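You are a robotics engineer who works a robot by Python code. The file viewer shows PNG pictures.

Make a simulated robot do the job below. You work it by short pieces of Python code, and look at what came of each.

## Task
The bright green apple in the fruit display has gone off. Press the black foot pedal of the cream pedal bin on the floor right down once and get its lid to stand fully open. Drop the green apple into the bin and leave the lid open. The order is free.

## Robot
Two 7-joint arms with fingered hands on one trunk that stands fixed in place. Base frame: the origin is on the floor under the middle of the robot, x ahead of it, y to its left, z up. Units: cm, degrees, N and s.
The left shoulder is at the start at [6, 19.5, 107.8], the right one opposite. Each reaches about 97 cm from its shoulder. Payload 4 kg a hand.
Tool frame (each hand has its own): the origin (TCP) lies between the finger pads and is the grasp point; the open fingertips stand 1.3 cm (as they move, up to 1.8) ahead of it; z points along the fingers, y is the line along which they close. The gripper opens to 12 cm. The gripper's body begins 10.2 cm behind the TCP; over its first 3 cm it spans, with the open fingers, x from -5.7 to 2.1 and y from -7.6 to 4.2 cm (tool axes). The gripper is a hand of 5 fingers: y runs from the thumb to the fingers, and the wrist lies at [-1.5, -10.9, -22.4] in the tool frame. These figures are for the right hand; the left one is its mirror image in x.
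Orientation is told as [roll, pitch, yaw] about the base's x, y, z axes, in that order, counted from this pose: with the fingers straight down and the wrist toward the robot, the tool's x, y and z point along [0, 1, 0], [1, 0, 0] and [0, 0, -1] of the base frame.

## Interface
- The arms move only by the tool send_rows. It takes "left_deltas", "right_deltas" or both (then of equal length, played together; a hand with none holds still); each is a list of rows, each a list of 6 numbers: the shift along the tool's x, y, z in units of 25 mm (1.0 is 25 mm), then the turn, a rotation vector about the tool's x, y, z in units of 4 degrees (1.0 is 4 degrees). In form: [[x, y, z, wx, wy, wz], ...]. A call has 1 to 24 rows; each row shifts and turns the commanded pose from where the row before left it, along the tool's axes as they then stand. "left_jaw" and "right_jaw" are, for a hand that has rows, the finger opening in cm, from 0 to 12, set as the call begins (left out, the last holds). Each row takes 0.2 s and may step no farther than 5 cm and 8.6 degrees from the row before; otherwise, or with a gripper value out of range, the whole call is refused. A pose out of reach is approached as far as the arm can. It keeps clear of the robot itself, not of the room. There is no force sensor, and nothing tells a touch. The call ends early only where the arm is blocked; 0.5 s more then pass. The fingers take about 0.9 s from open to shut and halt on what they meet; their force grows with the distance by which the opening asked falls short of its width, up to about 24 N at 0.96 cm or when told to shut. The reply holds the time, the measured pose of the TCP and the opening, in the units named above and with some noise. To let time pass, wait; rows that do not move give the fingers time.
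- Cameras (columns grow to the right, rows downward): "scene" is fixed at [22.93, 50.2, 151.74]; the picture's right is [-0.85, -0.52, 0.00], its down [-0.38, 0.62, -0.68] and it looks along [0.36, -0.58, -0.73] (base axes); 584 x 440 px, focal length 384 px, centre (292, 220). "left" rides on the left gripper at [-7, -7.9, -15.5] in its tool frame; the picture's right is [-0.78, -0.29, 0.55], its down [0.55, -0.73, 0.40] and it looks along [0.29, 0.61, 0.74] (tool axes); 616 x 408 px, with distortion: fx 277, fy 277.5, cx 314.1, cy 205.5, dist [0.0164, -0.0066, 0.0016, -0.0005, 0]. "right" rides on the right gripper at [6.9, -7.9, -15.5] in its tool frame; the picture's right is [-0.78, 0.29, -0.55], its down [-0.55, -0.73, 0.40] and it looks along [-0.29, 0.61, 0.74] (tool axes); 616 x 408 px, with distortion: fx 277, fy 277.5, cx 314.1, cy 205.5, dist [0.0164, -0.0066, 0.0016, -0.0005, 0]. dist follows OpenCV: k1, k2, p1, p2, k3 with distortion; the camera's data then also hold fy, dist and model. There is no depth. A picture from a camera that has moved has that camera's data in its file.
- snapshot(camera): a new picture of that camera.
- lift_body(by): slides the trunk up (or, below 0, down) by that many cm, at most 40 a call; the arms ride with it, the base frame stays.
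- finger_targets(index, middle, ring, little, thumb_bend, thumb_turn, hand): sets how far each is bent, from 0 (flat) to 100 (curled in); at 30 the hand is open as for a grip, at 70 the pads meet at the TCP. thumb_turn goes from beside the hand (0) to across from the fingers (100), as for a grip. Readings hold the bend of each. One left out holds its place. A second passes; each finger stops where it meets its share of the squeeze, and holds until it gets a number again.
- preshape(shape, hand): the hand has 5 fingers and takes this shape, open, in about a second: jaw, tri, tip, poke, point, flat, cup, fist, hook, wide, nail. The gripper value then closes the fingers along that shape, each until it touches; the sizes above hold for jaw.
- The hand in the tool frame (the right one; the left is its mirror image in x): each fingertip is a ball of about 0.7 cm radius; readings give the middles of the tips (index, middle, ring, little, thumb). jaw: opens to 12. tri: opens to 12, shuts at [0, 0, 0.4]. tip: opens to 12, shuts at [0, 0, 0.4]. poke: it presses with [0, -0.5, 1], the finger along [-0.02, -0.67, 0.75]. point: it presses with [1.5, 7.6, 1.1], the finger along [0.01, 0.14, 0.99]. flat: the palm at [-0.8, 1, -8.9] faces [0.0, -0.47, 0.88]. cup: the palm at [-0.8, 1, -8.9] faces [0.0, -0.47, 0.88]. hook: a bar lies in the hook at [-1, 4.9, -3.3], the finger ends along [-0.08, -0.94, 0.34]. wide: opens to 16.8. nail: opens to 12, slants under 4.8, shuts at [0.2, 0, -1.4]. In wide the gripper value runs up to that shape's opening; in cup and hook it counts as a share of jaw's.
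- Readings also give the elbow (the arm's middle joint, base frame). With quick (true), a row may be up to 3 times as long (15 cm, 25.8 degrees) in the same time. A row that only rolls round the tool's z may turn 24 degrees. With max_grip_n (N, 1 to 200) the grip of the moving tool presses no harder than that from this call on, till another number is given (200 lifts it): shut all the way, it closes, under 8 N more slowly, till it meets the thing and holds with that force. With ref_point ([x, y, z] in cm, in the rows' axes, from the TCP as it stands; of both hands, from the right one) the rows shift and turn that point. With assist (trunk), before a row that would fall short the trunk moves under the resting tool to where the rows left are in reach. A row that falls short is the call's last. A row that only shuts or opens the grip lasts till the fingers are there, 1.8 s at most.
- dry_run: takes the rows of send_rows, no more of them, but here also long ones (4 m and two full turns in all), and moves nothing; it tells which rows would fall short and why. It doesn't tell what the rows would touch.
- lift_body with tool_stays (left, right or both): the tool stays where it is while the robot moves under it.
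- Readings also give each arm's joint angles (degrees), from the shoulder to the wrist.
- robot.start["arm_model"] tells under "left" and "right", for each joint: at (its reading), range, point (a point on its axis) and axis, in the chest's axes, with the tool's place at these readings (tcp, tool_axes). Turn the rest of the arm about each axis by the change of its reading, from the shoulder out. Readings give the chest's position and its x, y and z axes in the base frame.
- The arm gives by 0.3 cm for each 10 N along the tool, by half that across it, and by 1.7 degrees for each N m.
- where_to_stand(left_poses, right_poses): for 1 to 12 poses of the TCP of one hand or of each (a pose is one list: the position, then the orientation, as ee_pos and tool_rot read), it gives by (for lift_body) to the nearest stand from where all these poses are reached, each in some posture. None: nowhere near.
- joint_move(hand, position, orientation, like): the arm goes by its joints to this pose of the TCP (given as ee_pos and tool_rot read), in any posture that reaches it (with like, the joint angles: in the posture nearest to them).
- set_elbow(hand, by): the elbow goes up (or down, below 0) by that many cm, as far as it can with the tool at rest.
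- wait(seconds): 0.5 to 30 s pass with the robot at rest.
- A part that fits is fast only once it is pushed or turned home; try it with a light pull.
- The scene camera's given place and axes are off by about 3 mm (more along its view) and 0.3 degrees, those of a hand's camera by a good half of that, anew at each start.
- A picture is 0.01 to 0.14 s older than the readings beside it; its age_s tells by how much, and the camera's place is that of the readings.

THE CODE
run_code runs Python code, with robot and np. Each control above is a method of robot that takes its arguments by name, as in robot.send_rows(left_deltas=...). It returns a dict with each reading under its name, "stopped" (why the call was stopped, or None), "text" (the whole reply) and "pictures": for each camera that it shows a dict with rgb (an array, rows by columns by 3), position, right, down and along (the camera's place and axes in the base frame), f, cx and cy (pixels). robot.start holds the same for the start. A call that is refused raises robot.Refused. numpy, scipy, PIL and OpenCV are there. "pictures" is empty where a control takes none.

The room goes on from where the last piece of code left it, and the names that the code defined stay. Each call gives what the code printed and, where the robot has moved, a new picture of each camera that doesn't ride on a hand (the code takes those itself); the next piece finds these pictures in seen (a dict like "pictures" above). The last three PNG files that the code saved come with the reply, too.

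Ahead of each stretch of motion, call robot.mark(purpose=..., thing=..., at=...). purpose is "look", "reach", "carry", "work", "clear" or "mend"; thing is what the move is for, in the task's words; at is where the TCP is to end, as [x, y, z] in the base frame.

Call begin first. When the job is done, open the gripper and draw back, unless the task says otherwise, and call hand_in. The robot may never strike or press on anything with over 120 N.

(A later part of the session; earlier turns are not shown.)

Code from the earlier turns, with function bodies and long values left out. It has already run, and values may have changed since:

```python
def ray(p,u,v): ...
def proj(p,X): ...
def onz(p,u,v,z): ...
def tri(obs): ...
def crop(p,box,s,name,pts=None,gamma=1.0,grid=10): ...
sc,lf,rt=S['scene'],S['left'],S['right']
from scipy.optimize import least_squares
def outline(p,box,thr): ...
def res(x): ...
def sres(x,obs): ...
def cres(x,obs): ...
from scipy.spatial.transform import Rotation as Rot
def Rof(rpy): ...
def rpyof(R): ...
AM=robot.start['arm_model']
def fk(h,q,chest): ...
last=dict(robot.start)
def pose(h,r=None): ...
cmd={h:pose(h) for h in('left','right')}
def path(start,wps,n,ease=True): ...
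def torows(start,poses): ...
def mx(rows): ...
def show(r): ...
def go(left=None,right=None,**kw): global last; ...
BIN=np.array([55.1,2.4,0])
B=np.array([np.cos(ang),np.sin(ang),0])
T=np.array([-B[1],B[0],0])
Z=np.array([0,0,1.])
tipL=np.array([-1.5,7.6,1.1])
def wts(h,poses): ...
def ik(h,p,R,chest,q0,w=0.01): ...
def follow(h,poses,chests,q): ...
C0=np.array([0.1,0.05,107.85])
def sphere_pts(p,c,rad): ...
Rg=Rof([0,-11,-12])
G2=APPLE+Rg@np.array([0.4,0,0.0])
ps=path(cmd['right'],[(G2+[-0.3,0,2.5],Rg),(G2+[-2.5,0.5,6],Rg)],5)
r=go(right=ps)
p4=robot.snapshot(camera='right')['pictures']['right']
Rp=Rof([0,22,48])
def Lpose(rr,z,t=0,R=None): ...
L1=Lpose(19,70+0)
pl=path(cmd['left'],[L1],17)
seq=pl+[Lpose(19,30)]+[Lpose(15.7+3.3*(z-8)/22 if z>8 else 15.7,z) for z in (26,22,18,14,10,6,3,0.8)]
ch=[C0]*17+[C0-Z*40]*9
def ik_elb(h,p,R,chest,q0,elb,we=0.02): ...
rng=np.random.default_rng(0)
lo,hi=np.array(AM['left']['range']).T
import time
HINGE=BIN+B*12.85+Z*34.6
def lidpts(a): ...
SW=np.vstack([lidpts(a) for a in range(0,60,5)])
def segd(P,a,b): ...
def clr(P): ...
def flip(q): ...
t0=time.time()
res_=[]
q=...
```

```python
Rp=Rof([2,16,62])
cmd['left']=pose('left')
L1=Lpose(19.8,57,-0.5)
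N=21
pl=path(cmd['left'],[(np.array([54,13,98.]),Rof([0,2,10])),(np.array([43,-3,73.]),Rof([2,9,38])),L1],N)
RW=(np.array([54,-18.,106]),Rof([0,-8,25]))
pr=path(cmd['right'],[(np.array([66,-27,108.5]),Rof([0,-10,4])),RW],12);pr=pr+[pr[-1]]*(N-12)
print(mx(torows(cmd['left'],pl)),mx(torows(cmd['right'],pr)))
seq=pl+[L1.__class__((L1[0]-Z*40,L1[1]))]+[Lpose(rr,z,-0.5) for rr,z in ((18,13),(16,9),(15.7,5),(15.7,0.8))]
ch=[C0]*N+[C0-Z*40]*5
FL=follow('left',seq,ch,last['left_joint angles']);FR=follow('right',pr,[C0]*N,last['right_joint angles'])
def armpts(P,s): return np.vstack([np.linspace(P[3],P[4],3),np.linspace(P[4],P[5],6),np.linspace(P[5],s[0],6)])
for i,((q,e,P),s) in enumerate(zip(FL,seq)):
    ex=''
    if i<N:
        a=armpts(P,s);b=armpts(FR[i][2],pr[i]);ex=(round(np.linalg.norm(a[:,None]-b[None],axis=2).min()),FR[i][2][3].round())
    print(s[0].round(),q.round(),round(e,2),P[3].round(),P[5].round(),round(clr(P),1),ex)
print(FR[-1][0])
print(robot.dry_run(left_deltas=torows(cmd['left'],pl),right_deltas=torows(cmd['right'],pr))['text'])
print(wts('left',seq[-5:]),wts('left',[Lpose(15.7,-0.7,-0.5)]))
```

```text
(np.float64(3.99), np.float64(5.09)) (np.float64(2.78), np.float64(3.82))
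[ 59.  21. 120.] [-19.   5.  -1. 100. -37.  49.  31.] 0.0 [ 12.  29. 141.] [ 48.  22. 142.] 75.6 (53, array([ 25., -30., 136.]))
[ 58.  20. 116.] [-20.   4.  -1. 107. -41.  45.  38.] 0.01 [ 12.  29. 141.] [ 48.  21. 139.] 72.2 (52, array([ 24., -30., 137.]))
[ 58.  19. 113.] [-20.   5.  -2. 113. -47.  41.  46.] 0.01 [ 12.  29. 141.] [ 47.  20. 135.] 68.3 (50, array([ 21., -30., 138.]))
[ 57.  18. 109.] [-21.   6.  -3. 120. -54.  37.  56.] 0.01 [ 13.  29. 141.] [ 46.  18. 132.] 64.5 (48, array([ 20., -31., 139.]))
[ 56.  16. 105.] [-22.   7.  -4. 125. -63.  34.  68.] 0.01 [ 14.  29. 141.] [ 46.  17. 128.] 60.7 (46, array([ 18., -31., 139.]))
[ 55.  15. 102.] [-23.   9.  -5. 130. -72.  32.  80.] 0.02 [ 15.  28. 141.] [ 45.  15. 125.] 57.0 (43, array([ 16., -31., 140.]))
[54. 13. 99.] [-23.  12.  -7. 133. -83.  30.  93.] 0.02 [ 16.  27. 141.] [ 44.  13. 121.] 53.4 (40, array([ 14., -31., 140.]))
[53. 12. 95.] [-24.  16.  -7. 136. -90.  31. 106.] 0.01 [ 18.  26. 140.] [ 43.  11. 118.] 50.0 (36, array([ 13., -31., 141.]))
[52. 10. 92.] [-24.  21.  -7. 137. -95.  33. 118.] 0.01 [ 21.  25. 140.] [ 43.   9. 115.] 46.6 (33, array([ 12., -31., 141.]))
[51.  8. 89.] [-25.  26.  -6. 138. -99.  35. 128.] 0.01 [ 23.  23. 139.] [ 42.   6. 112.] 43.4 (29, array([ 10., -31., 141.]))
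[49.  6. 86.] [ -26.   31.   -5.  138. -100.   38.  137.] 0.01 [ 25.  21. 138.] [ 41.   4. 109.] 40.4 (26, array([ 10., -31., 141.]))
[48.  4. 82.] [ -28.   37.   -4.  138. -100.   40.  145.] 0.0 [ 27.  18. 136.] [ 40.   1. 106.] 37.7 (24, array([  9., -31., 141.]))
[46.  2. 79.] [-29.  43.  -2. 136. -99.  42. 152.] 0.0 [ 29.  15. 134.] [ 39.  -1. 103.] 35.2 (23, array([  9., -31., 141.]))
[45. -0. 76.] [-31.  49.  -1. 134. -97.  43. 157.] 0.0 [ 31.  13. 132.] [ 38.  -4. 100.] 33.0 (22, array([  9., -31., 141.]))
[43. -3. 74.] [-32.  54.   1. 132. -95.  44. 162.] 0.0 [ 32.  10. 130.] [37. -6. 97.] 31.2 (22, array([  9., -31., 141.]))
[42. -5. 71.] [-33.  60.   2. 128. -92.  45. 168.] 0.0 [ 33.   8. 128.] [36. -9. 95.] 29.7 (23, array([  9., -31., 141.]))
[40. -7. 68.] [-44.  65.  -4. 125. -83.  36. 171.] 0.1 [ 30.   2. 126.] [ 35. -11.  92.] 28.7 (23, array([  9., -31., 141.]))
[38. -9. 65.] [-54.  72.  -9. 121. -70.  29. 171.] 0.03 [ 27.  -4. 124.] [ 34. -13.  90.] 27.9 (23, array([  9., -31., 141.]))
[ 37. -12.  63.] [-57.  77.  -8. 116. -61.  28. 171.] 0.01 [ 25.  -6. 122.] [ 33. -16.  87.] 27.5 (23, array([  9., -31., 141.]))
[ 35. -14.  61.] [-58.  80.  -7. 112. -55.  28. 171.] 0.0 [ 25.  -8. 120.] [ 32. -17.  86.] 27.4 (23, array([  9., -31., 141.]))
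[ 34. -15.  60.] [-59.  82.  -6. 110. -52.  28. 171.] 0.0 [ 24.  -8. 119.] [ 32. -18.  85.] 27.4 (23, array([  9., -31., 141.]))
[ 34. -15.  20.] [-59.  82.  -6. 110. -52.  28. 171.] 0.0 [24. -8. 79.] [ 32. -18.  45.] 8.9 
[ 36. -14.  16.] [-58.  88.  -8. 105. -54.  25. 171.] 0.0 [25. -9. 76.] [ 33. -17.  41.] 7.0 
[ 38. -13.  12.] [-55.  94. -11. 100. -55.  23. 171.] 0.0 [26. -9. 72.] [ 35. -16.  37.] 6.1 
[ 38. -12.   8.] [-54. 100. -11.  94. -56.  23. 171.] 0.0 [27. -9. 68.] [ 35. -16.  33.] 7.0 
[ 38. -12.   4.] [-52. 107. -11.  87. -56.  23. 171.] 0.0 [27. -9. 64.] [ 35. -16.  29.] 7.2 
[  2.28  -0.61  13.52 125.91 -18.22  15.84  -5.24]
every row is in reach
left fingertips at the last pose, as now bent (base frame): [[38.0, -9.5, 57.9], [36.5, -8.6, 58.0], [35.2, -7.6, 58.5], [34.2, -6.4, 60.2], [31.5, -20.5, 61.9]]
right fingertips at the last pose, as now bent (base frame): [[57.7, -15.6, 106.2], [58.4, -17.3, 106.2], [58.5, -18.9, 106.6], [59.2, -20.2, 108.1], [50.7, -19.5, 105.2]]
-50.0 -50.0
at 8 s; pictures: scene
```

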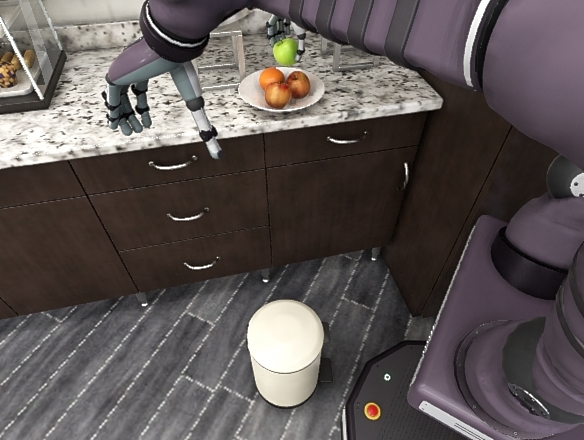

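```python
def fk2(h,q,chest):
    m=AM[h];R=np.eye(3);t=np.zeros(3);pts=[];axs=[]
    for i in range(7):
        p=np.array(m['point'][i]);a=np.array(m['axis'][i]);a=a/np.linalg.norm(a)
        pts.append(R@p+t+chest);axs.append(R@a)
        Ri=Rot.from_rotvec(a*np.radians(q[i]-m['at'][i])).as_matrix()
        t=t+R@(p-Ri@p);R=R@Ri
    P=np.array(pts);e=P[4]+axs[4]*((P[5]-P[4])@axs[4])
    return P,e
P,e=fk2('left',robot.start['left_joint angles'],C0);print(P,e)
crop(sc,(0,0,584,440),2,'a.png',pts=proj(sc,np.vstack([np.linspace(P[4],e,8),np.linspace(e,P[5],4),np.linspace(P[5],P[6],4),P[3]])),grid=0)
def clr2(q,c):
    P,e=fk2('left',q,c)
    return min((segd(SW,a,b)[0]-r).min() for a,b,r in((P[4],e,5),(e,P[5],4.5),(P[5],P[6],4.5))),e
for br,q0 in((1,[-40,100,-10,90,-70,30,160.]),(2,[-30,102,0,90,100,-30,-30.])):
 for yaw,pit,roll in ((45,20,0),(50,22,5),(60,20,0),(60,20,-6),(60,16,5),(72,20,-5)):
    R=Rof([roll,pit,yaw]);p,_=Lpose(15.7,0.8,-0.5,R);print(br,yaw,pit,roll,wts('left',[(p,R)]))
    for elb in ([38,15,55],[35,3,62],[29,-6,63]):
        c=C0-Z*45
        q,e=ik_elb('left',p,R,c,np.array(q0),np.array(elb))
        P=fk('left',q,c)[2];cl,en=clr2(q,c)
        print('    ',q.round(),round(e,1),P[3].round(),P[5].round(),en.round(),round(cl,1))
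```

```text
[[  5.99  13.83  92.27]
 [  5.97  19.53 107.88]
 [  6.76  22.88 117.88]
 [ 12.14  29.44 141.34]
 [ 23.32  26.26 144.01]
 [ 48.03  23.04 144.  ]
 [ 52.25  23.03 138.42]] [ 45.58  17.32 142.16]
1 45 20 0 -40.0
     [-70. 104. -22. 102. -34.   1. 147.] 0.0 [ 19. -13.  62.] [ 34. -11.  29.] [ 28. -10.  28.] 7.6
     [-70. 104. -22. 102. -36.   0. 149.] 0.0 [ 19. -13.  62.] [ 34. -11.  29.] [ 28. -10.  28.] 7.6
     [-70. 104. -22. 102. -36.   0. 149.] 0.0 [ 19. -13.  62.] [ 34. -11.  29.] [ 28. -10.  28.] 7.6
1 50 22 5 -50.0
     [-46.  94. -11. 102. -77.  18. 171.] 0.1 [31. -6. 65.] [ 36. -13.  30.] [31. -9. 30.] 5.8
     [-47.  95. -11. 102. -77.  18. 171.] 0.0 [30. -6. 65.] [ 36. -13.  30.] [31. -9. 30.] 5.9
     [-49.  95. -12. 102. -74.  16. 170.] 0.0 [30. -7. 65.] [ 36. -13.  30.] [31. -9. 30.] 6.1
1 60 20 0 -50.0
     [-59.  99. -16. 100. -53.  11. 171.] 0.0 [ 24. -11.  64.] [ 35. -13.  29.] [ 29. -11.  29.] 7.6
     [-59.  99. -16. 100. -53.  11. 171.] 0.0 [ 24. -11.  64.] [ 35. -13.  29.] [ 29. -11.  29.] 7.6
     [-59.  99. -17. 100. -53.  11. 171.] 0.0 [ 24. -11.  64.] [ 35. -13.  29.] [ 29. -11.  29.] 7.6
1 60 20 -6 -40.0
     [-71. 104. -22. 101. -39.   1. 171.] 0.0 [ 18. -14.  62.] [ 33. -12.  29.] [ 27. -10.  28.] 8.8
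     [-71. 104. -22. 101. -39.   1. 171.] 0.0 [ 18. -14.  62.] [ 33. -12.  29.] [ 27. -10.  28.] 8.8
     [-71. 104. -22. 101. -39.   1. 171.] 0.0 [ 18. -14.  62.] [ 33. -12.  29.] [ 27. -10.  28.] 8.8
1 60 16 5 -50.0
     [-45.  97.  -4.  95. -67.  31. 171.] 0.0 [31. -6. 63.] [ 36. -16.  29.] [ 30. -14.  29.] 8.1
     [-45.  97.  -5.  95. -67.  31. 171.] 0.0 [31. -6. 64.] [ 36. -16.  29.] [ 30. -14.  29.] 8.2
     [-47.  98.  -6.  95. -63.  29. 169.] 0.0 [30. -7. 64.] [ 36. -16.  29.] [ 30. -14.  29.] 8.6
1 72 20 -5 -50.0
     [-64. 102. -17.  96. -34.  12. 171.] 0.0 [ 22. -12.  63.] [ 35. -14.  29.] [ 28. -13.  28.] 8.5
     [-64. 102. -17.  96. -34.  12. 171.] 0.0 [ 22. -12.  63.] [ 35. -14.  29.] [ 28. -13.  28.] 8.5
     [-64. 102. -17.  96. -34.  12. 171.] 0.0 [ 22. -12.  63.] [ 35. -14.  29.] [ 28. -13.  28.] 8.5
2 45 20 0 -40.0
     [ -1. 102.  29.  85.  68. -64. -31.] 0.0 [40. 14. 54.] [ 34. -11.  29.] [ 40. -13.  30.] -4.3
     [-27.  95.   3.  84.  96. -37. -27.] 0.0 [37.  2. 62.] [ 34. -11.  29.] [ 40. -13.  30.] -0.7
     [-49.  97. -21.  88. 141. -15. -49.] 0.0 [30. -7. 64.] [ 34. -11.  29.] [ 40. -11.  31.] 0.6
2 50 22 5 -50.0
     [ -1. 103.  30.  79.  77. -64. -38.] 0.0 [40. 14. 53.] [ 36. -13.  30.] [ 43. -13.  30.] -4.4
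     [-28.  95.   0.  80. 113. -37. -40.] 0.0 [37.  2. 62.] [ 36. -13.  30.] [ 43. -13.  30.] -2.4
     [-47.  96. -23.  87. 163. -18. -71.] 0.0 [31. -6. 64.] [ 36. -13.  30.] [ 42. -10.  31.] -1.7
2 60 20 0 -50.0
     [ -2. 104.  31.  79.  74. -66. -23.] 0.0 [39. 13. 53.] [ 35. -13.  29.] [ 42. -14.  30.] -4.6
     [-28.  96.   3.  79. 107. -39. -23.] 0.0 [37.  2. 61.] [ 35. -13.  29.] [ 42. -14.  30.] -1.2
     [-49.  97. -22.  86. 157. -19. -50.] 0.0 [30. -7. 64.] [ 35. -13.  29.] [ 41. -11.  31.] 0.0
2 60 20 -6 -40.0
     [ -1. 104.  30.  83.  67. -65. -13.] 0.0 [39. 13. 53.] [ 33. -12.  29.] [ 39. -14.  30.] -4.3
     [-27.  97.   5.  83.  95. -40.  -8.] 0.0 [37.  2. 61.] [ 33. -12.  29.] [ 39. -15.  30.] 0.1
     [-48.  98. -18.  86. 134. -18. -24.] 0.0 [30. -7. 64.] [ 33. -12.  29.] [ 39. -13.  30.] 2.1
2 60 16 5 -50.0
     [ -4. 108.  33.  73.  76. -72. -29.] 0.0 [38. 11. 51.] [ 36. -16.  29.] [ 42. -17.  29.] -4.4
     [-28.  99.   4.  73. 113. -47. -31.] 0.0 [36.  1. 60.] [ 36. -16.  29.] [ 42. -16.  29.] -0.9
     [-48.  99. -21.  79. 156. -29. -53.] 0.0 [30. -7. 63.] [ 36. -16.  29.] [ 42. -14.  30.] 0.9
2 72 20 -5 -50.0
     [ -2. 106.  32.  78.  73. -67.  -8.] 0.0 [39. 12. 52.] [ 35. -14.  29.] [ 41. -15.  30.] -4.7
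     [-28.  98.   4.  78. 106. -41.  -7.] 0.0 [36.  1. 61.] [ 35. -14.  29.] [ 41. -15.  30.] -0.6
     [-48.  98. -20.  84. 152. -21. -31.] 0.0 [30. -7. 64.] [ 35. -14.  29.] [ 41. -13.  30.] 1.0
at 8 s; pictures: scene, a.png
```

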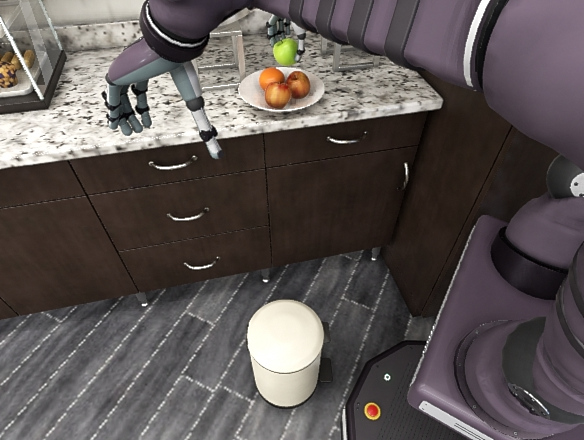

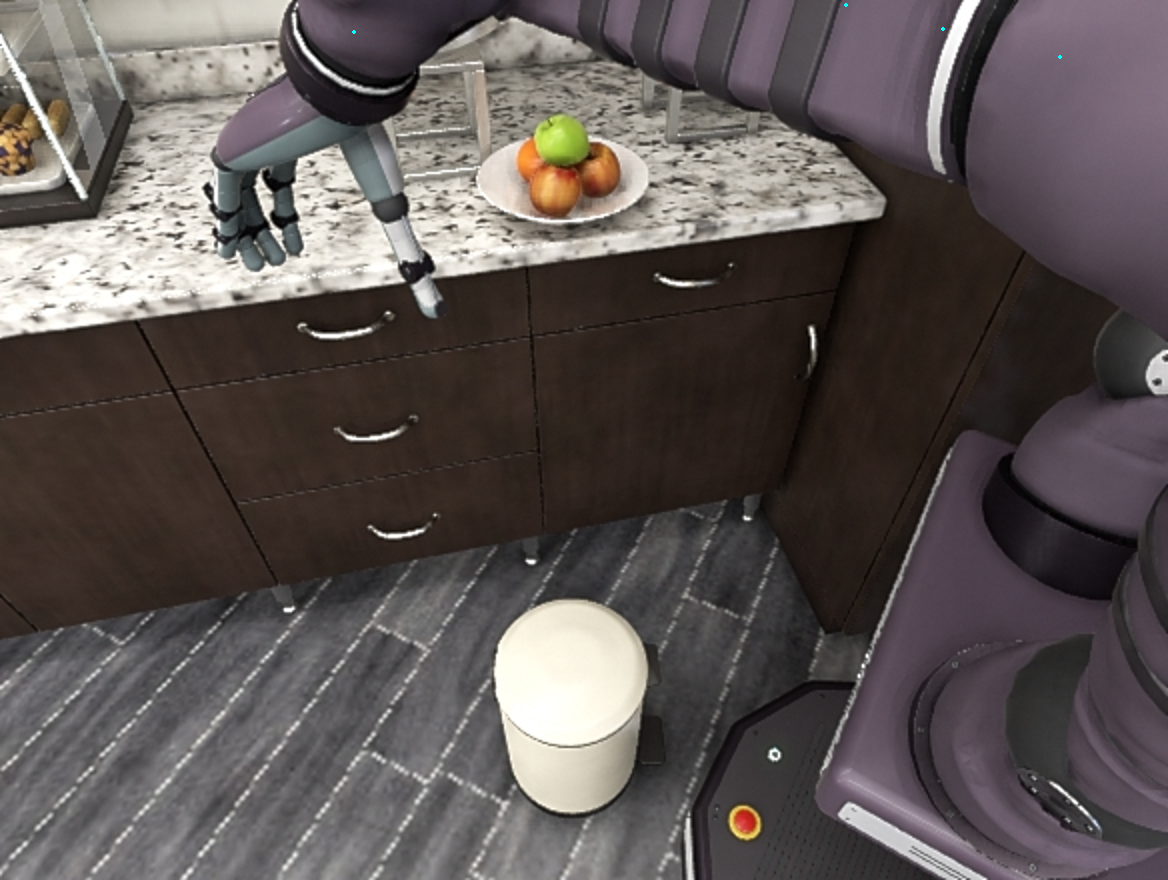

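```python
crop(sc,(335,320,455,440),8,'a.png',gamma=0.6)
crop(rt,(0,350,70,408),12,'b.png',gamma=0.5)
for z in (15,20,25,30):
    print(z,[onz(sc,u,v,z)[:2] for u,v in [(346,404),(366,362),(405,341),(347,438),(373,410)]],'|',[onz(rt,u,v,z)[:2] for u,v in [(0,378),(21,385),(37,406)]])
```

```text
15 [array([29.65,  4.48]), array([ 29.81, -12.25]), array([ 20.6, -27.3]), array([24.87, 13.54]), array([21.15,  1.49])] | [array([30.86, -2.48]), array([30.9 , -7.77]), array([ 27.91, -14.46])]
20 [array([29.4 ,  6.16]), array([29.55, -9.97]), array([ 20.68, -24.47]), array([24.8 , 14.88]), array([21.21,  3.27])] | [array([31.37, -3.29]), array([31.41, -8.35]), array([ 28.54, -14.77])]
25 [array([29.16,  7.83]), array([29.3 , -7.68]), array([ 20.77, -21.64]), array([24.73, 16.22]), array([21.28,  5.05])] | [array([31.87, -4.09]), array([31.91, -8.94]), array([ 29.16, -15.09])]
30 [array([28.91,  9.5 ]), array([29.05, -5.4 ]), array([ 20.85, -18.8 ]), array([24.66, 17.56]), array([21.34,  6.83])] | [array([32.38, -4.89]), array([32.42, -9.53]), array([ 29.79, -15.4 ])]
at 8 s; pictures: a.png, b.png
```

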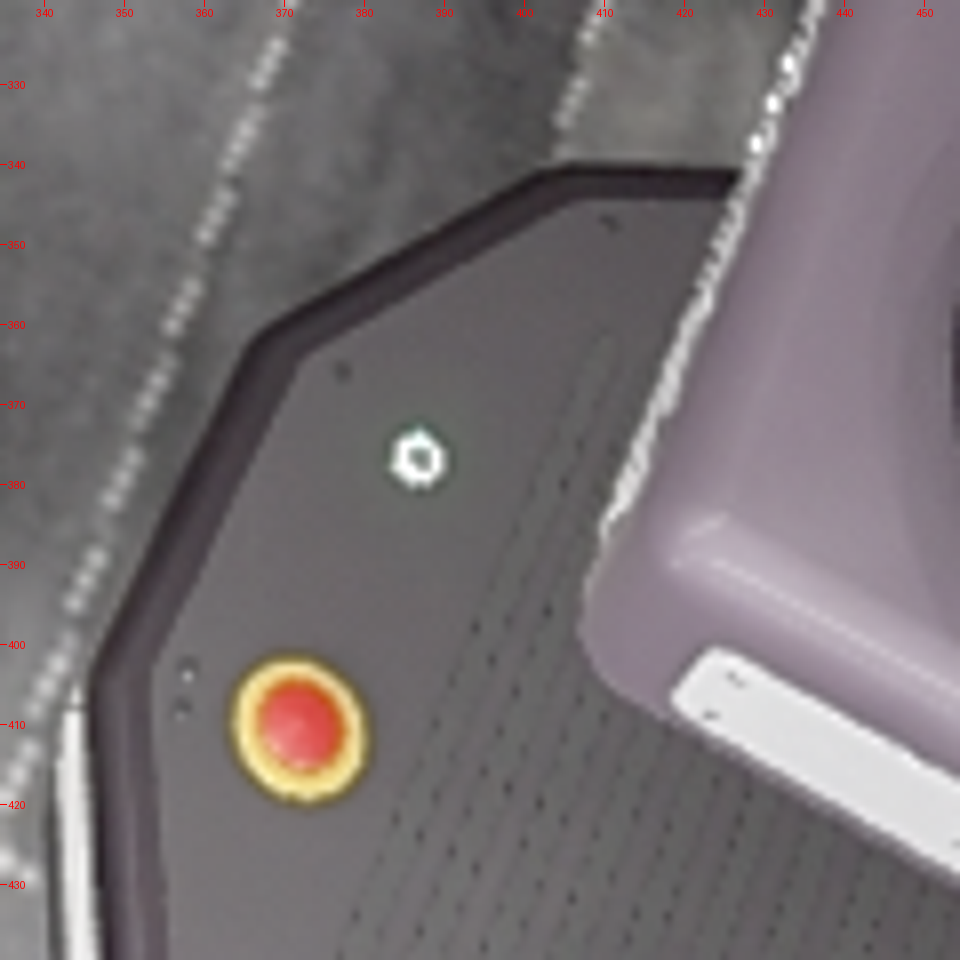

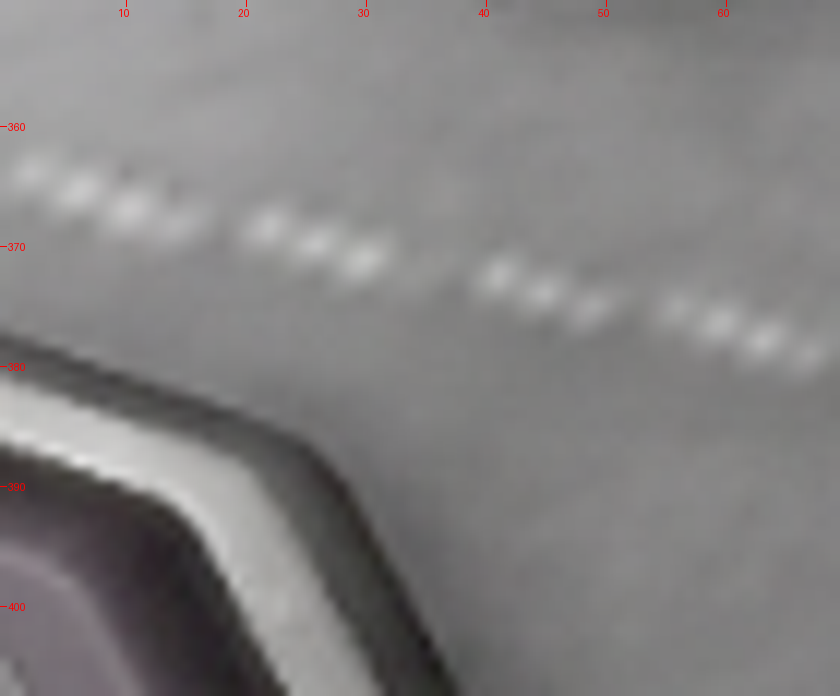

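```python
from scipy.optimize import minimize
def rodr(a,t):
    K=np.array([[0,-a[2],a[1]],[a[2],0,-a[0]],[-a[1],a[0],0]]);return np.eye(3)+np.sin(t)*K+(1-np.cos(t))*K@K
MM={h:(np.array(AM[h]['point']),np.array(AM[h]['axis'])/np.linalg.norm(AM[h]['axis'],axis=1)[:,None],np.array(AM[h]['at']),np.array(AM[h]['tcp']),np.array(AM[h]['tool_axes']).T) for h in AM}
def fk3(h,q,chest):
    PP,AA,at,tcp,TA=MM[h];R=np.eye(3);t=np.zeros(3);P=np.zeros((7,3))
    for i in range(7):
        P[i]=R@PP[i]+t+chest
        if i==4:a5=R@AA[i]
        Ri=rodr(AA[i],np.radians(q[i]-at[i]));t=t+R@(PP[i]-Ri@PP[i]);R=R@Ri
    return R@tcp+t+chest,R@TA,P,P[4]+a5*((P[5]-P[4])@a5)
fk=lambda h,q,c:fk3(h,q,c)[:3]
NB=np.array([[np.cos(a),np.sin(a)] for a in np.radians(np.arange(-90,91,30))])
def dbase(X):
    r=(X[:,:2]@NB.T).max(1)-29.7;z=X[:,2]-25.5
    return np.hypot(np.maximum(r,0),np.maximum(z,0))+np.minimum(np.maximum(r,z),0)
def dbin(X):
    r=np.hypot(X[:,0]-BIN[0],X[:,1]-BIN[1])-12.4;z=X[:,2]-37
    d=np.hypot(np.maximum(r,0),np.maximum(z,0))+np.minimum(np.maximum(r,z),0)
    return np.minimum(d,np.linalg.norm(X[:,None]-SWs[None],axis=2).min(1))
SWs=np.vstack([lidpts(a)[-5::2] for a in range(0,50,5)])
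HS=np.array([[-1.5,7.2,-2,.9],[-1.5,6.5,-4.7,1],[-1.5,3.5,-8.2,1.3],[4.8,3.6,-4,1],[4.8,3.2,-9,1],[4.8,1,-2.4,1],[-1,-3.2,-8,1.5],[-1,-2,-4,1],[1.5,-1,-11,4],[1.5,-5,-14.5,4],[1.5,-8,-18.5,4.2],[1.5,-10.9,-22.4,4.5],[-7,-7.9,-15.5,3]])
def spheres(h,q,c):
    p,R,P,e=fk3(h,q,c);H=HS[:,:3]*([1,1,1] if h=='left' else [-1,1,1])
    return np.vstack([H@R.T+p,np.linspace(e,P[4],8)]),np.r_[HS[:,3],[4.5]*8],p,R,P,e
def opt(h,q0,dz,verbose=True):
    c=C0-Z*dz;tip=tipL*([1,1,1] if h=='left' else [-1,1,1]);lo,hi=np.array(AM[h]['range']).T
    def cons(x):
        X,r,p,R,P,e=spheres(h,x[:7],c)
        fd=R@np.array([0,.33,.94])
        return np.r_[(dbin(X)-r)[:3]*2-x[7],(dbin(X)-r)[3:]-x[7],dbase(X)-r-x[7],(X[3:,2]-r[3:]-1)*2-x[7],(x[:7]-lo)/4-x[7],(hi-x[:7])/4-x[7],(-fd[2]-np.cos(np.radians(20)))*30,2.2-abs(x[8])]
    def eq(x):
        p,R,_,_=fk3(h,x[:7],c);return p+R@tip-(BIN-B*15.7+T*x[8]+Z*0.8)
    s=minimize(lambda x:-x[7],np.r_[q0,0,0],constraints=[{'type':'ineq','fun':cons},{'type':'eq','fun':eq}],method='SLSQP',options={'maxiter':400})
    X,r,p,R,P,e=spheres(h,s.x[:7],c)
    print(h,dz,s.success,'m',round(s.x[7],1),'t',round(s.x[8],1),'q',s.x[:7].round(),'rpy',rpyof(R).round(),'elb',P[3].round(),'wr',P[5].round(),'end',e.round())
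    return s.x
for dz in (40,48):
    for q0 in ([-45,97,-4,95,-67,31,165],[-70,104,-22,102,-34,1,147],[-72,113,-30,99,-68,-13,-165],[-70,104,-22,95,20,-15,90],[-48,98,-18,86,134,-18,-24],[21,112,31,96,-137,77,158]):
        opt('left',np.array(q0,float),dz)
```

```text
left 40 True m 3.2 t -2.2 q [-32. 105.   4.  80. -71.  43. 142.] rpy [16. 20. 45.] elb [34. -2. 62.] wr [ 39. -17.  29.] end [ 33. -16.  29.]
left 40 True m 3.0 t 2.2 q [-47. 106. -10.  81. -28.  26. 160.] rpy [ 5. 20. 86.] elb [29. -7. 64.] wr [ 39. -14.  29.] end [ 33. -15.  29.]
left 40 True m 3.0 t -2.2 q [ -54.  106.  -25.   91. -123.   -2.  -84.] rpy [-12.  29.  91.] elb [27. -9. 65.] wr [ 36. -14.  29.] end [36. -7. 30.]
left 40 True m 2.4 t -2.2 q [-59. 109. -20.  83.  35.   2. 105.] rpy [-11.  34.  72.] elb [ 24. -11.  63.] wr [35. -9. 30.] end [ 33. -14.  29.]
left 40 True m 3.0 t -2.2 q [-41. 106. -11.  71. 120. -32. -60.] rpy [11. 16. 26.] elb [31. -5. 63.] wr [ 34. -14.  29.] end [ 40. -16.  30.]
left 40 True m 1.5 t 2.2 q [  16.  112.   32.   94. -118.   71.  166.] rpy [ 8. 27. 68.] elb [37. 20. 50.] wr [ 39. -10.  30.] end [33. -9. 31.]
left 48 True m 4.5 t -2.2 q [-42. 100.   4.  80. -56.  54. 154.] rpy [13.  9. 62.] elb [31. -5. 59.] wr [ 39. -22.  27.] end [ 32. -21.  27.]
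left 48 True m 4.5 t -2.2 q [-42. 100.   4.  80. -56.  54. 154.] rpy [13.  9. 62.] elb [31. -5. 59.] wr [ 39. -22.  27.] end [ 32. -21.  27.]
left 48 True m 4.5 t -2.2 q [ -68.  100.  -34.   97. -140.  -14.  -71.] rpy [-11.  21.  82.] elb [ 20. -13.  62.] wr [ 35. -16.  28.] end [ 37. -11.  30.]
left 48 True m 4.3 t -2.2 q [-65. 101. -20.  85.   3.  24. 155.] rpy [-6. 23. 92.] elb [ 22. -12.  61.] wr [ 38. -17.  29.] end [ 33. -20.  28.]
left 48 True m 5.0 t -2.2 q [-45.  98.  -9.  75. 131. -40. -17.] rpy [-6. 12. 72.] elb [31. -6. 60.] wr [ 34. -19.  27.] end [ 40. -19.  29.]
left 48 True m 1.7 t 2.2 q [  21.  111.   42.  103. -118.   88.  165.] rpy [ 9. 24. 68.] elb [37. 23. 43.] wr [ 39. -12.  30.] end [ 33. -11.  30.]
at 8 s; pictures: none, as the robot has not moved
```

```python
Rp=Rof([14,18,48])
tt=-1.5
print('stand',wts('left',[Lpose(15.7,z,tt) for z in (0.3,6)]))
c=C0-Z*40
for elb in ([38,10,56],[36,2,61],[33,-3,63],[29,-7,63],[24,-11,63]):
    q,e=ik_elb('left',*Lpose(15.7,0.8,tt),c,np.array([-32,105,4,80,-71,43,142.]),np.array(elb))
    X,r_,p,R,P,en=spheres('left',q,c);print(q.round(),round(e,2),P[3].round(),'bin',(dbin(X)-r_)[:3].min().round(1),(dbin(X)-r_)[3:].min().round(1),'base',(dbase(X)-r_).min().round(1))
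L1=Lpose(19.5,56,tt-0.5)
N=22
pl=path(cmd['left'],[(np.array([54,12,98.]),Rof([6,2,8])),(np.array([44,-4,74.]),Rof([12,10,28])),L1],N)
RW=(np.array([55,-19.,106]),Rof([0,-8,25]))
pr=path(cmd['right'],[(np.array([66,-27,108.5]),Rof([0,-10,4])),RW],12);pr=pr+[pr[-1]]*(N-12)
print(mx(torows(cmd['left'],pl)),mx(torows(cmd['right'],pr)))
seq=pl+[(L1[0]-Z*z,L1[1]) for z in (20,25,30,35,40)]+[Lpose(rr,z,tt) for rr,z in ((18,13),(16,9),(15.7,5),(15.7,0.8))]
ch=[C0]*N+[C0-Z*z for z in (20,25,30,35,40)]+[C0-Z*40]*4
FL=follow('left',seq,ch,last['left_joint angles']);FR=follow('right',pr,[C0]*N,last['right_joint angles'])
for i,((q,e,P),s,c) in enumerate(zip(FL,seq,ch)):
    X,r_,p,R,P,en=spheres('left',q,c)
    Y,r2,*_=spheres('right',FR[min(i,N-1)][0],c)
    if i%2 or i>20: print(s[0].round(),q.round(),round(e,2),P[3].round(),'bin',(dbin(X)-r_).min().round(1),'base',(dbase(X)-r_).min().round(1),'arms',(np.linalg.norm(X[:,None]-Y[None],axis=2)-r_[:,None]-r2[None]).min().round(1))
print(robot.dry_run(left_deltas=torows(cmd['left'],pl),right_deltas=torows(cmd['right'],pr))['text'])
```

```text
stand -50.0
[  -7.  111.   24.   82. -103.   68.  150.] 0.0 [37.  9. 55.] bin 1.5 -0.3 base 2.2
[-24. 106.  10.  82. -84.  51. 151.] 0.0 [36.  2. 60.] bin 1.5 3.1 base 2.2
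[-36. 105.   1.  82. -69.  41. 147.] 0.0 [33. -3. 62.] bin 1.5 3.7 base 2.2
[-46. 107.  -7.  79. -50.  33. 139.] 0.0 [29. -7. 63.] bin 1.5 3.7 base 2.3
[-57. 111. -15.  75. -22.  30. 121.] 0.0 [ 24. -10.  62.] bin 1.5 3.7 base 2.9
(np.float64(3.78), np.float64(3.95)) (np.float64(2.65), np.float64(4.0))
[ 58.  20. 117.] [-20.   5.  -1. 106. -42.  46.  37.] 0.01 [ 12.  29. 141.] bin 67.1 base 98.5 arms 32.8
[ 57.  17. 110.] [-22.   6.  -2. 118. -55.  40.  55.] 0.01 [ 13.  29. 141.] bin 59.6 base 91.1 arms 27.1
[ 55.  14. 103.] [-24.  10.  -4. 127. -70.  36.  75.] 0.01 [ 15.  28. 141.] bin 52.3 base 84.0 arms 21.1
[54. 11. 97.] [-26.  17.  -5. 133. -84.  36.  96.] 0.01 [ 19.  25. 141.] bin 45.1 base 77.2 arms 17.3
[52.  8. 91.] [-29.  26.  -5. 134. -88.  39. 111.] 0.0 [ 23.  22. 139.] bin 37.9 base 70.4 arms 15.6
[49.  4. 85.] [-31.  37.  -3. 132. -88.  42. 123.] 0.0 [ 27.  17. 137.] bin 30.8 base 64.1 arms 12.6
[46. -0. 79.] [-34.  48.  -1. 129. -85.  45. 132.] 0.0 [ 30.  12. 133.] bin 23.9 base 57.8 arms 13.5
[44. -4. 73.] [-36.  59.   1. 123. -80.  47. 139.] 0.0 [ 32.   7. 129.] bin 17.7 base 51.6 arms 11.7
[40. -8. 68.] [-37.  69.   5. 116. -75.  47. 144.] 0.0 [ 33.   3. 124.] bin 12.7 base 44.9 arms 9.7
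[ 37. -12.  63.] [-38.  78.   8. 108. -70.  48. 150.] 0.0 [ 33.  -0. 119.] bin 11.0 base 38.2 arms 10.0
[ 35. -15.  60.] [-38.  84.  10. 103. -67.  48. 152.] 0.0 [ 33.  -1. 116.] bin 11.1 base 34.5 arms 11.3
[ 35. -15.  40.] [-38.  84.  10. 103. -67.  48. 152.] 0.0 [33. -1. 96.] bin 3.3 base 16.7 arms 11.3
[ 35. -15.  35.] [-38.  84.  10. 103. -67.  48. 152.] 0.0 [33. -1. 91.] bin 2.7 base 11.9 arms 11.3
[ 35. -15.  30.] [-38.  84.  10. 103. -67.  48. 152.] 0.0 [33. -1. 86.] bin 3.6 base 7.3 arms 11.3
[ 35. -15.  25.] [-38.  84.  10. 103. -67.  48. 152.] 0.0 [33. -1. 81.] bin 4.6 base 3.7 arms 11.3
[ 35. -15.  20.] [-38.  84.  10. 103. -67.  48. 152.] 0.0 [33. -1. 76.] bin 5.4 base 3.1 arms 11.3
[ 36. -13.  17.] [-37.  87.   7. 101. -69.  46. 152.] 0.0 [34. -2. 74.] bin 3.8 base 3.3 arms 13.2
[ 37. -12.  13.] [-35.  92.   5.  96. -71.  44. 151.] 0.0 [34. -1. 70.] bin 1.8 base 5.0 arms 16.3
[ 38. -12.   9.] [-34.  98.   4.  89. -72.  43. 150.] 0.0 [34. -2. 66.] bin 1.5 base 5.2 arms 19.1
[ 38. -12.   5.] [-33. 105.   3.  82. -73.  43. 149.] 0.0 [34. -2. 62.] bin 1.5 base 2.2 arms 21.9
every row is in reach
left fingertips at the last pose, as now bent (base frame): [[39.2, -10.3, 57.1], [38.1, -9.1, 57.5], [37.2, -7.8, 58.3], [36.9, -6.6, 60.3], [30.4, -19.4, 61.7]]
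right fingertips at the last pose, as now bent (base frame): [[58.8, -16.6, 106.2], [59.4, -18.2, 106.2], [59.6, -19.8, 106.6], [60.2, -21.2, 108.1], [51.7, -20.5, 105.2]]
at 8 s; pictures: scene
```

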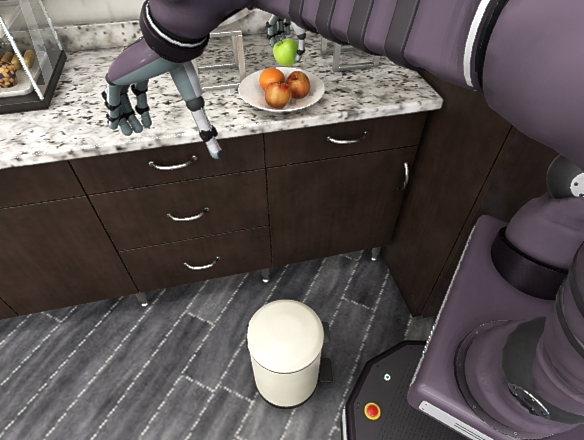

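```python
L1=Lpose(19.5,58,-2.8)
pl=path(cmd['left'],[(np.array([54,12,98.]),Rof([6,2,8])),(np.array([44,-4,75.]),Rof([12,10,28])),L1],N)
robot.mark(purpose='reach',thing='black foot pedal of the bin',at=[float(x) for x in Lpose(15.7,5,tt)[0]])
r=robot.preshape(shape='point',hand='left');print(r['left_fingertips'],r['left_bend'],r['right_opening'])
r=go(left=pl,right=pr)
print(r['right_fingertips'])
pa=robot.snapshot(camera='left')['pictures']['left'];pb=robot.snapshot(camera='right')['pictures']['right']
crop(pa,(0,0,616,408),2,'a.png',grid=50,gamma=.8);crop(pb,(0,0,616,408),2,'b.png',grid=50,gamma=.8)
```

```text
[[-1.47, 7.66, 0.42], [0.91, -1.17, -6.51], [2.4, -1.54, -6.83], [3.63, -1.41, -7.31], [-1.97, 4.84, -3.11]] [24.0, 98.0, 96.0, 96.0, 91.0, 59.0] 6.55
left err [0.15 0.04 0.08] [-0.  -0.   0.1]
right err [0.12 0.1  0.02] [ 0.23  0.44 -0.25]
  stopped None
  t 15.3
  left_ee_pos [35.34, -15.16, 61.79]
  left_tool_rot [14.0, 18.0, 48.1]
  left_opening 0.0
  left_joint angles [-38.9, 80.7, 10.7, 104.0, -64.7, 49.5, 150.3]
  left_elbow [33.03, -1.13, 117.72]
  right_ee_pos [55.12, -18.9, 106.02]
  right_tool_rot [0.4, -7.7, 24.7]
  right_opening 6.46
  right_joint angles [5.9, 0.4, 16.3, 123.1, -15.1, 17.5, -8.9]
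  right_elbow [10.05, -30.91, 141.27]
  left joints allow a turn about the tool's z of [360.0, -90.0]
  right joints allow a turn about the tool's z of [0.0, 0.0]
  trunk travel left (down, up) [-50.0, 9.0]
  chest position [0.21, -0.06, 107.74]
[[0.49, 4.17, 0.43], [-1.12, 3.96, 0.47], [-2.73, 3.39, -0.1], [-4.2, 3.84, -1.44], [0.07, -3.82, 0.45]]
at 15 s; pictures: scene, a.png, b.png
```

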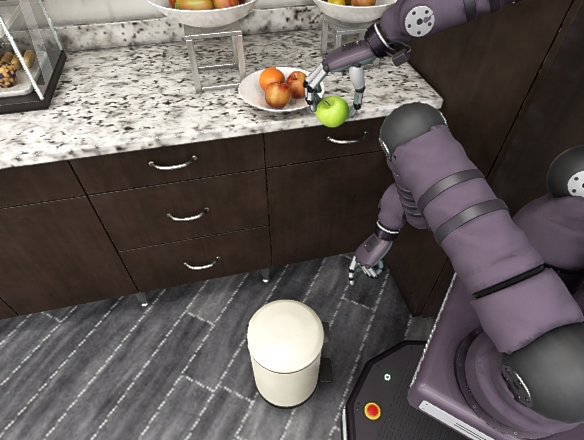

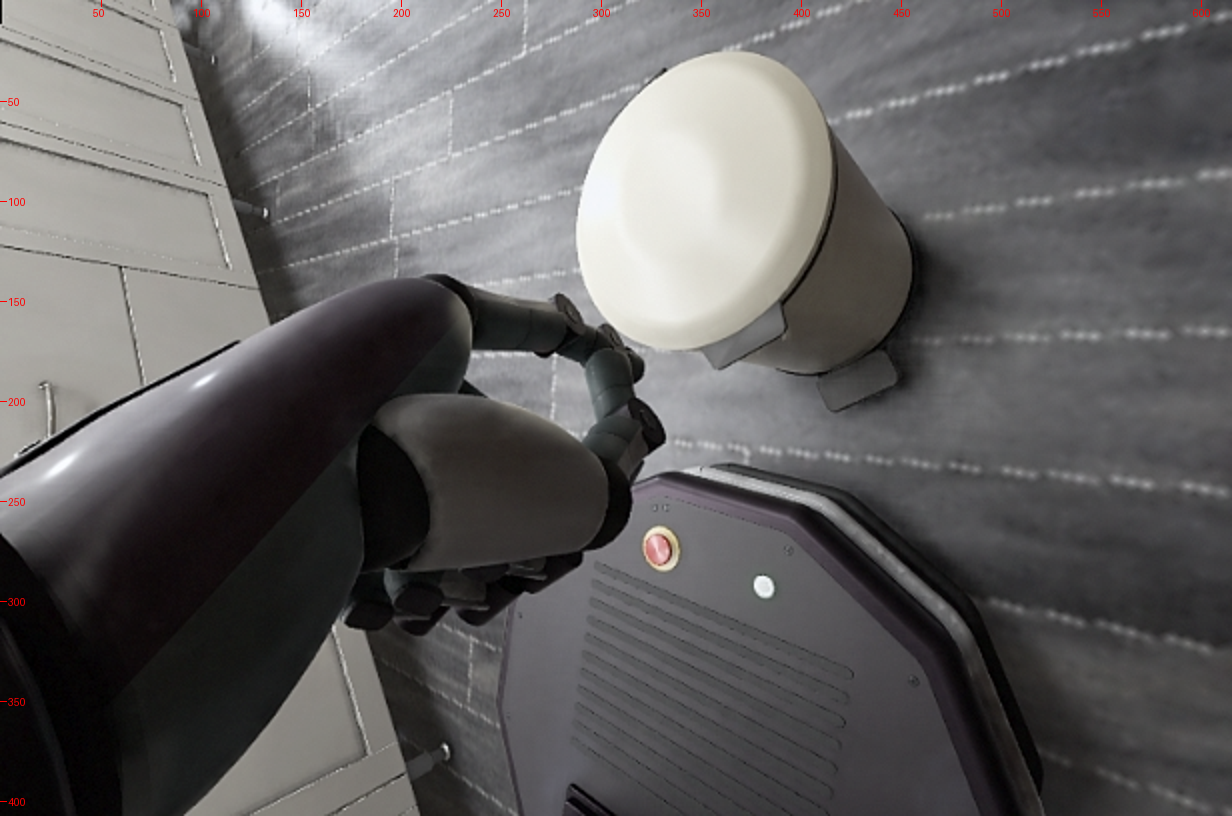

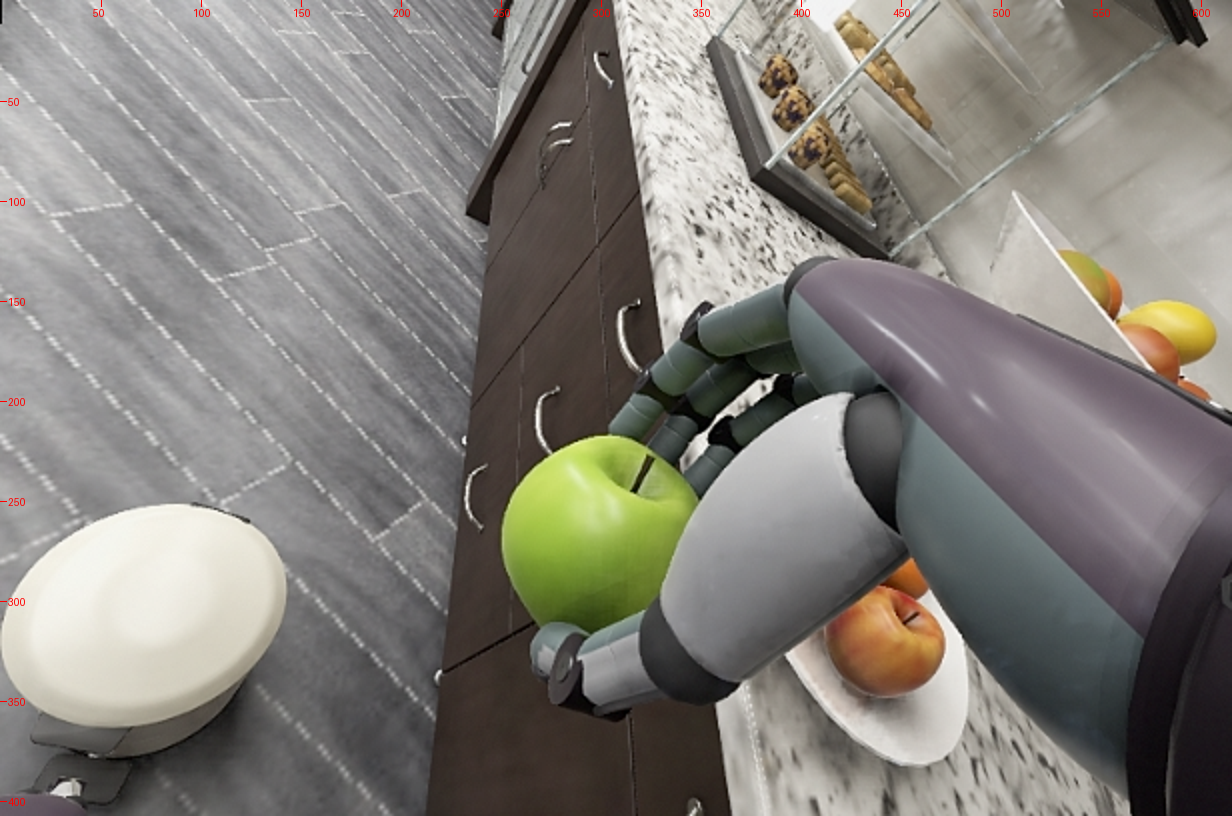

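```python
def B_(b,t,z): return BIN+B*b+T*t+Z*z
pts=proj(pa,[B_(-17.4,4.7,3.85),B_(-17.4,-4.7,3.85),B_(-15,4,35.5),B_(-15,-4,35.5),B_(-15.7,tt,3.85)])
crop(pa,(335,125,470,225),8,'a.png',pts=pts,gamma=.6)
crop(pb,(0,330,100,408),10,'b.png',gamma=.6)
print('estop',tri([(sc,372,410.5),(pa,329,274)]),'led',tri([(sc,386.5,376.7),(pa,382,293)]))
print('screw',tri([(sc,377,365.5),(pa,394,275)]),tri([(sc,410.5,346.5),(pa,456.5,340.5)]))
print('bumper',[onz(pa,u,v,z).round(1) for z in (6,12) for u,v in [(365,231),(424,244),(490,300)]])
```

```text
estop (array([21.48,  5.84, 26.43]), [0.024406601373129857, 0.024406601373126776]) led (array([21.53, -6.26, 26.03]), [0.07515404230868244, 0.07515404230868772])
screw (array([25.63, -8.02, 26.09]), [0.038995851881805106, 0.0389958518818178]) (array([ 18.51, -19.87,  26.48]), [0.01548461865525817, 0.015484618655248635])
bumper [array([29.1,  8.6,  6. ]), array([29.4, -7.4,  6. ]), array([ 20.9, -22.6,   6. ]), array([30.1,  5.8, 12. ]), array([30.4, -8.9, 12. ]), array([ 22.6, -22.8,  12. ])]
at 15 s; pictures: a.png, b.png
```

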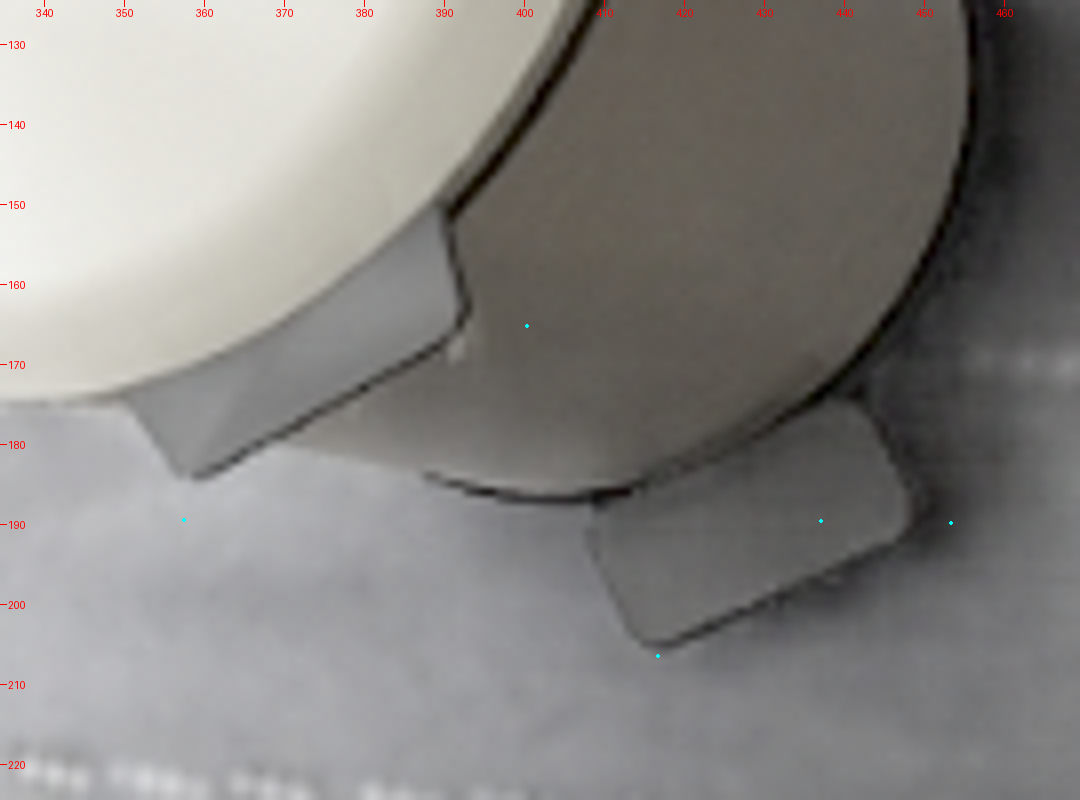

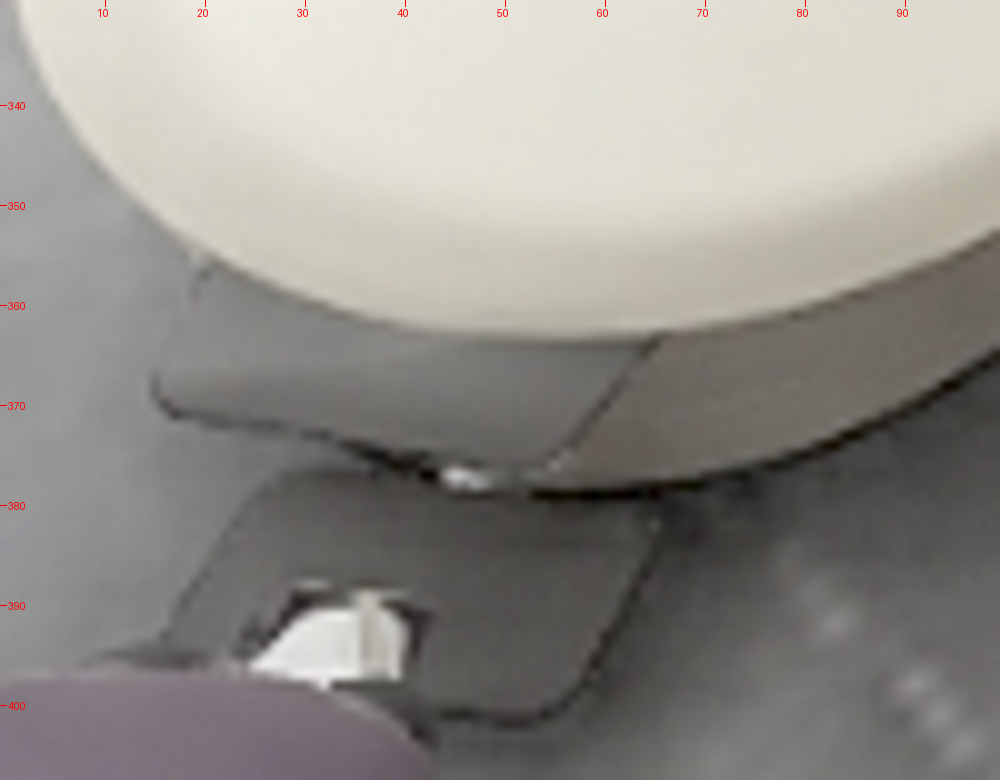

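```python
def toB(X): d=np.array(X)-BIN; return np.array([d@B,d@T,d[2]])
for n,o in (('pedal -t',[(sc,330,357.5),(rt,76,343),(pa,450,190.5),(pb,55,402)]),('pedal +t',[(sc,332.3,381.5),(rt,37.5,349.8),(pa,415,206.5)]),('tab -t',[(sc,328,321.5),(rt,60,328.5),(pa,393.8,165),(pb,53,378)]),('tab +t',[(sc,330,341.5),(pa,358,185.5),(pb,14,370)])):
    X,e=tri(o);print(n,toB(X),np.array(e))
q=np.array(last['left_joint angles'])
for dz in range(15,45,5):
    X,r_,*_=spheres('left',q,np.array(last['chest position'])-Z*dz);print(dz,(dbin(X)-r_).min().round(1),(dbase(X)-r_).min().round(1))
robot.mark(purpose='reach',thing='black foot pedal of the bin',at=[float(x) for x in Lpose(15.7,5,tt)[0]])
r=robot.lift_body(by=-40);last=r;show(r)
for h in cmd: cmd[h]=pose(h)
pa2=robot.snapshot(camera='left')['pictures']['left'];pb2=robot.snapshot(camera='right')['pictures']['right']
crop(pa2,(0,0,616,408),2,'a.png',grid=50,gamma=.7);crop(pb2,(0,0,616,408),2,'b.png',grid=50,gamma=.8)
```

```text
pedal -t [-17.22  -4.54   4.84] [0.41 0.62 0.43 0.38]
pedal +t [-17.18   4.62   4.54] [0.24 0.52 0.31]
tab -t [-14.45  -3.4   35.97] [0.09 0.3  0.2  0.27]
tab +t [-14.27   3.47  35.71] [0.13 0.25 0.38]
15 4.8 23.1
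20 3.4 18.9
25 2.6 14.3
30 2.6 9.7
35 4.2 5.7
40 5.0 3.9
  stopped None
  t 20.6
  left_ee_pos [35.23, -15.23, 21.85]
  left_tool_rot [14.0, 18.0, 48.1]
  left_opening 0.0
  left_joint angles [-38.9, 81.1, 10.7, 103.7, -64.8, 49.4, 150.4]
  left_elbow [32.83, -1.02, 77.54]
  right_ee_pos [55.02, -18.8, 66.17]
  right_tool_rot [0.4, -7.7, 24.7]
  right_opening 6.46
  right_joint angles [8.4, 0.6, 18.6, 123.3, -15.3, 17.0, -8.9]
  right_elbow [9.98, -30.73, 101.18]
  trunk travel left (down, up) [-10.0, 49.0]
  chest position [0.04, -0.05, 68.05]
at 21 s; pictures: scene, a.png, b.png
```

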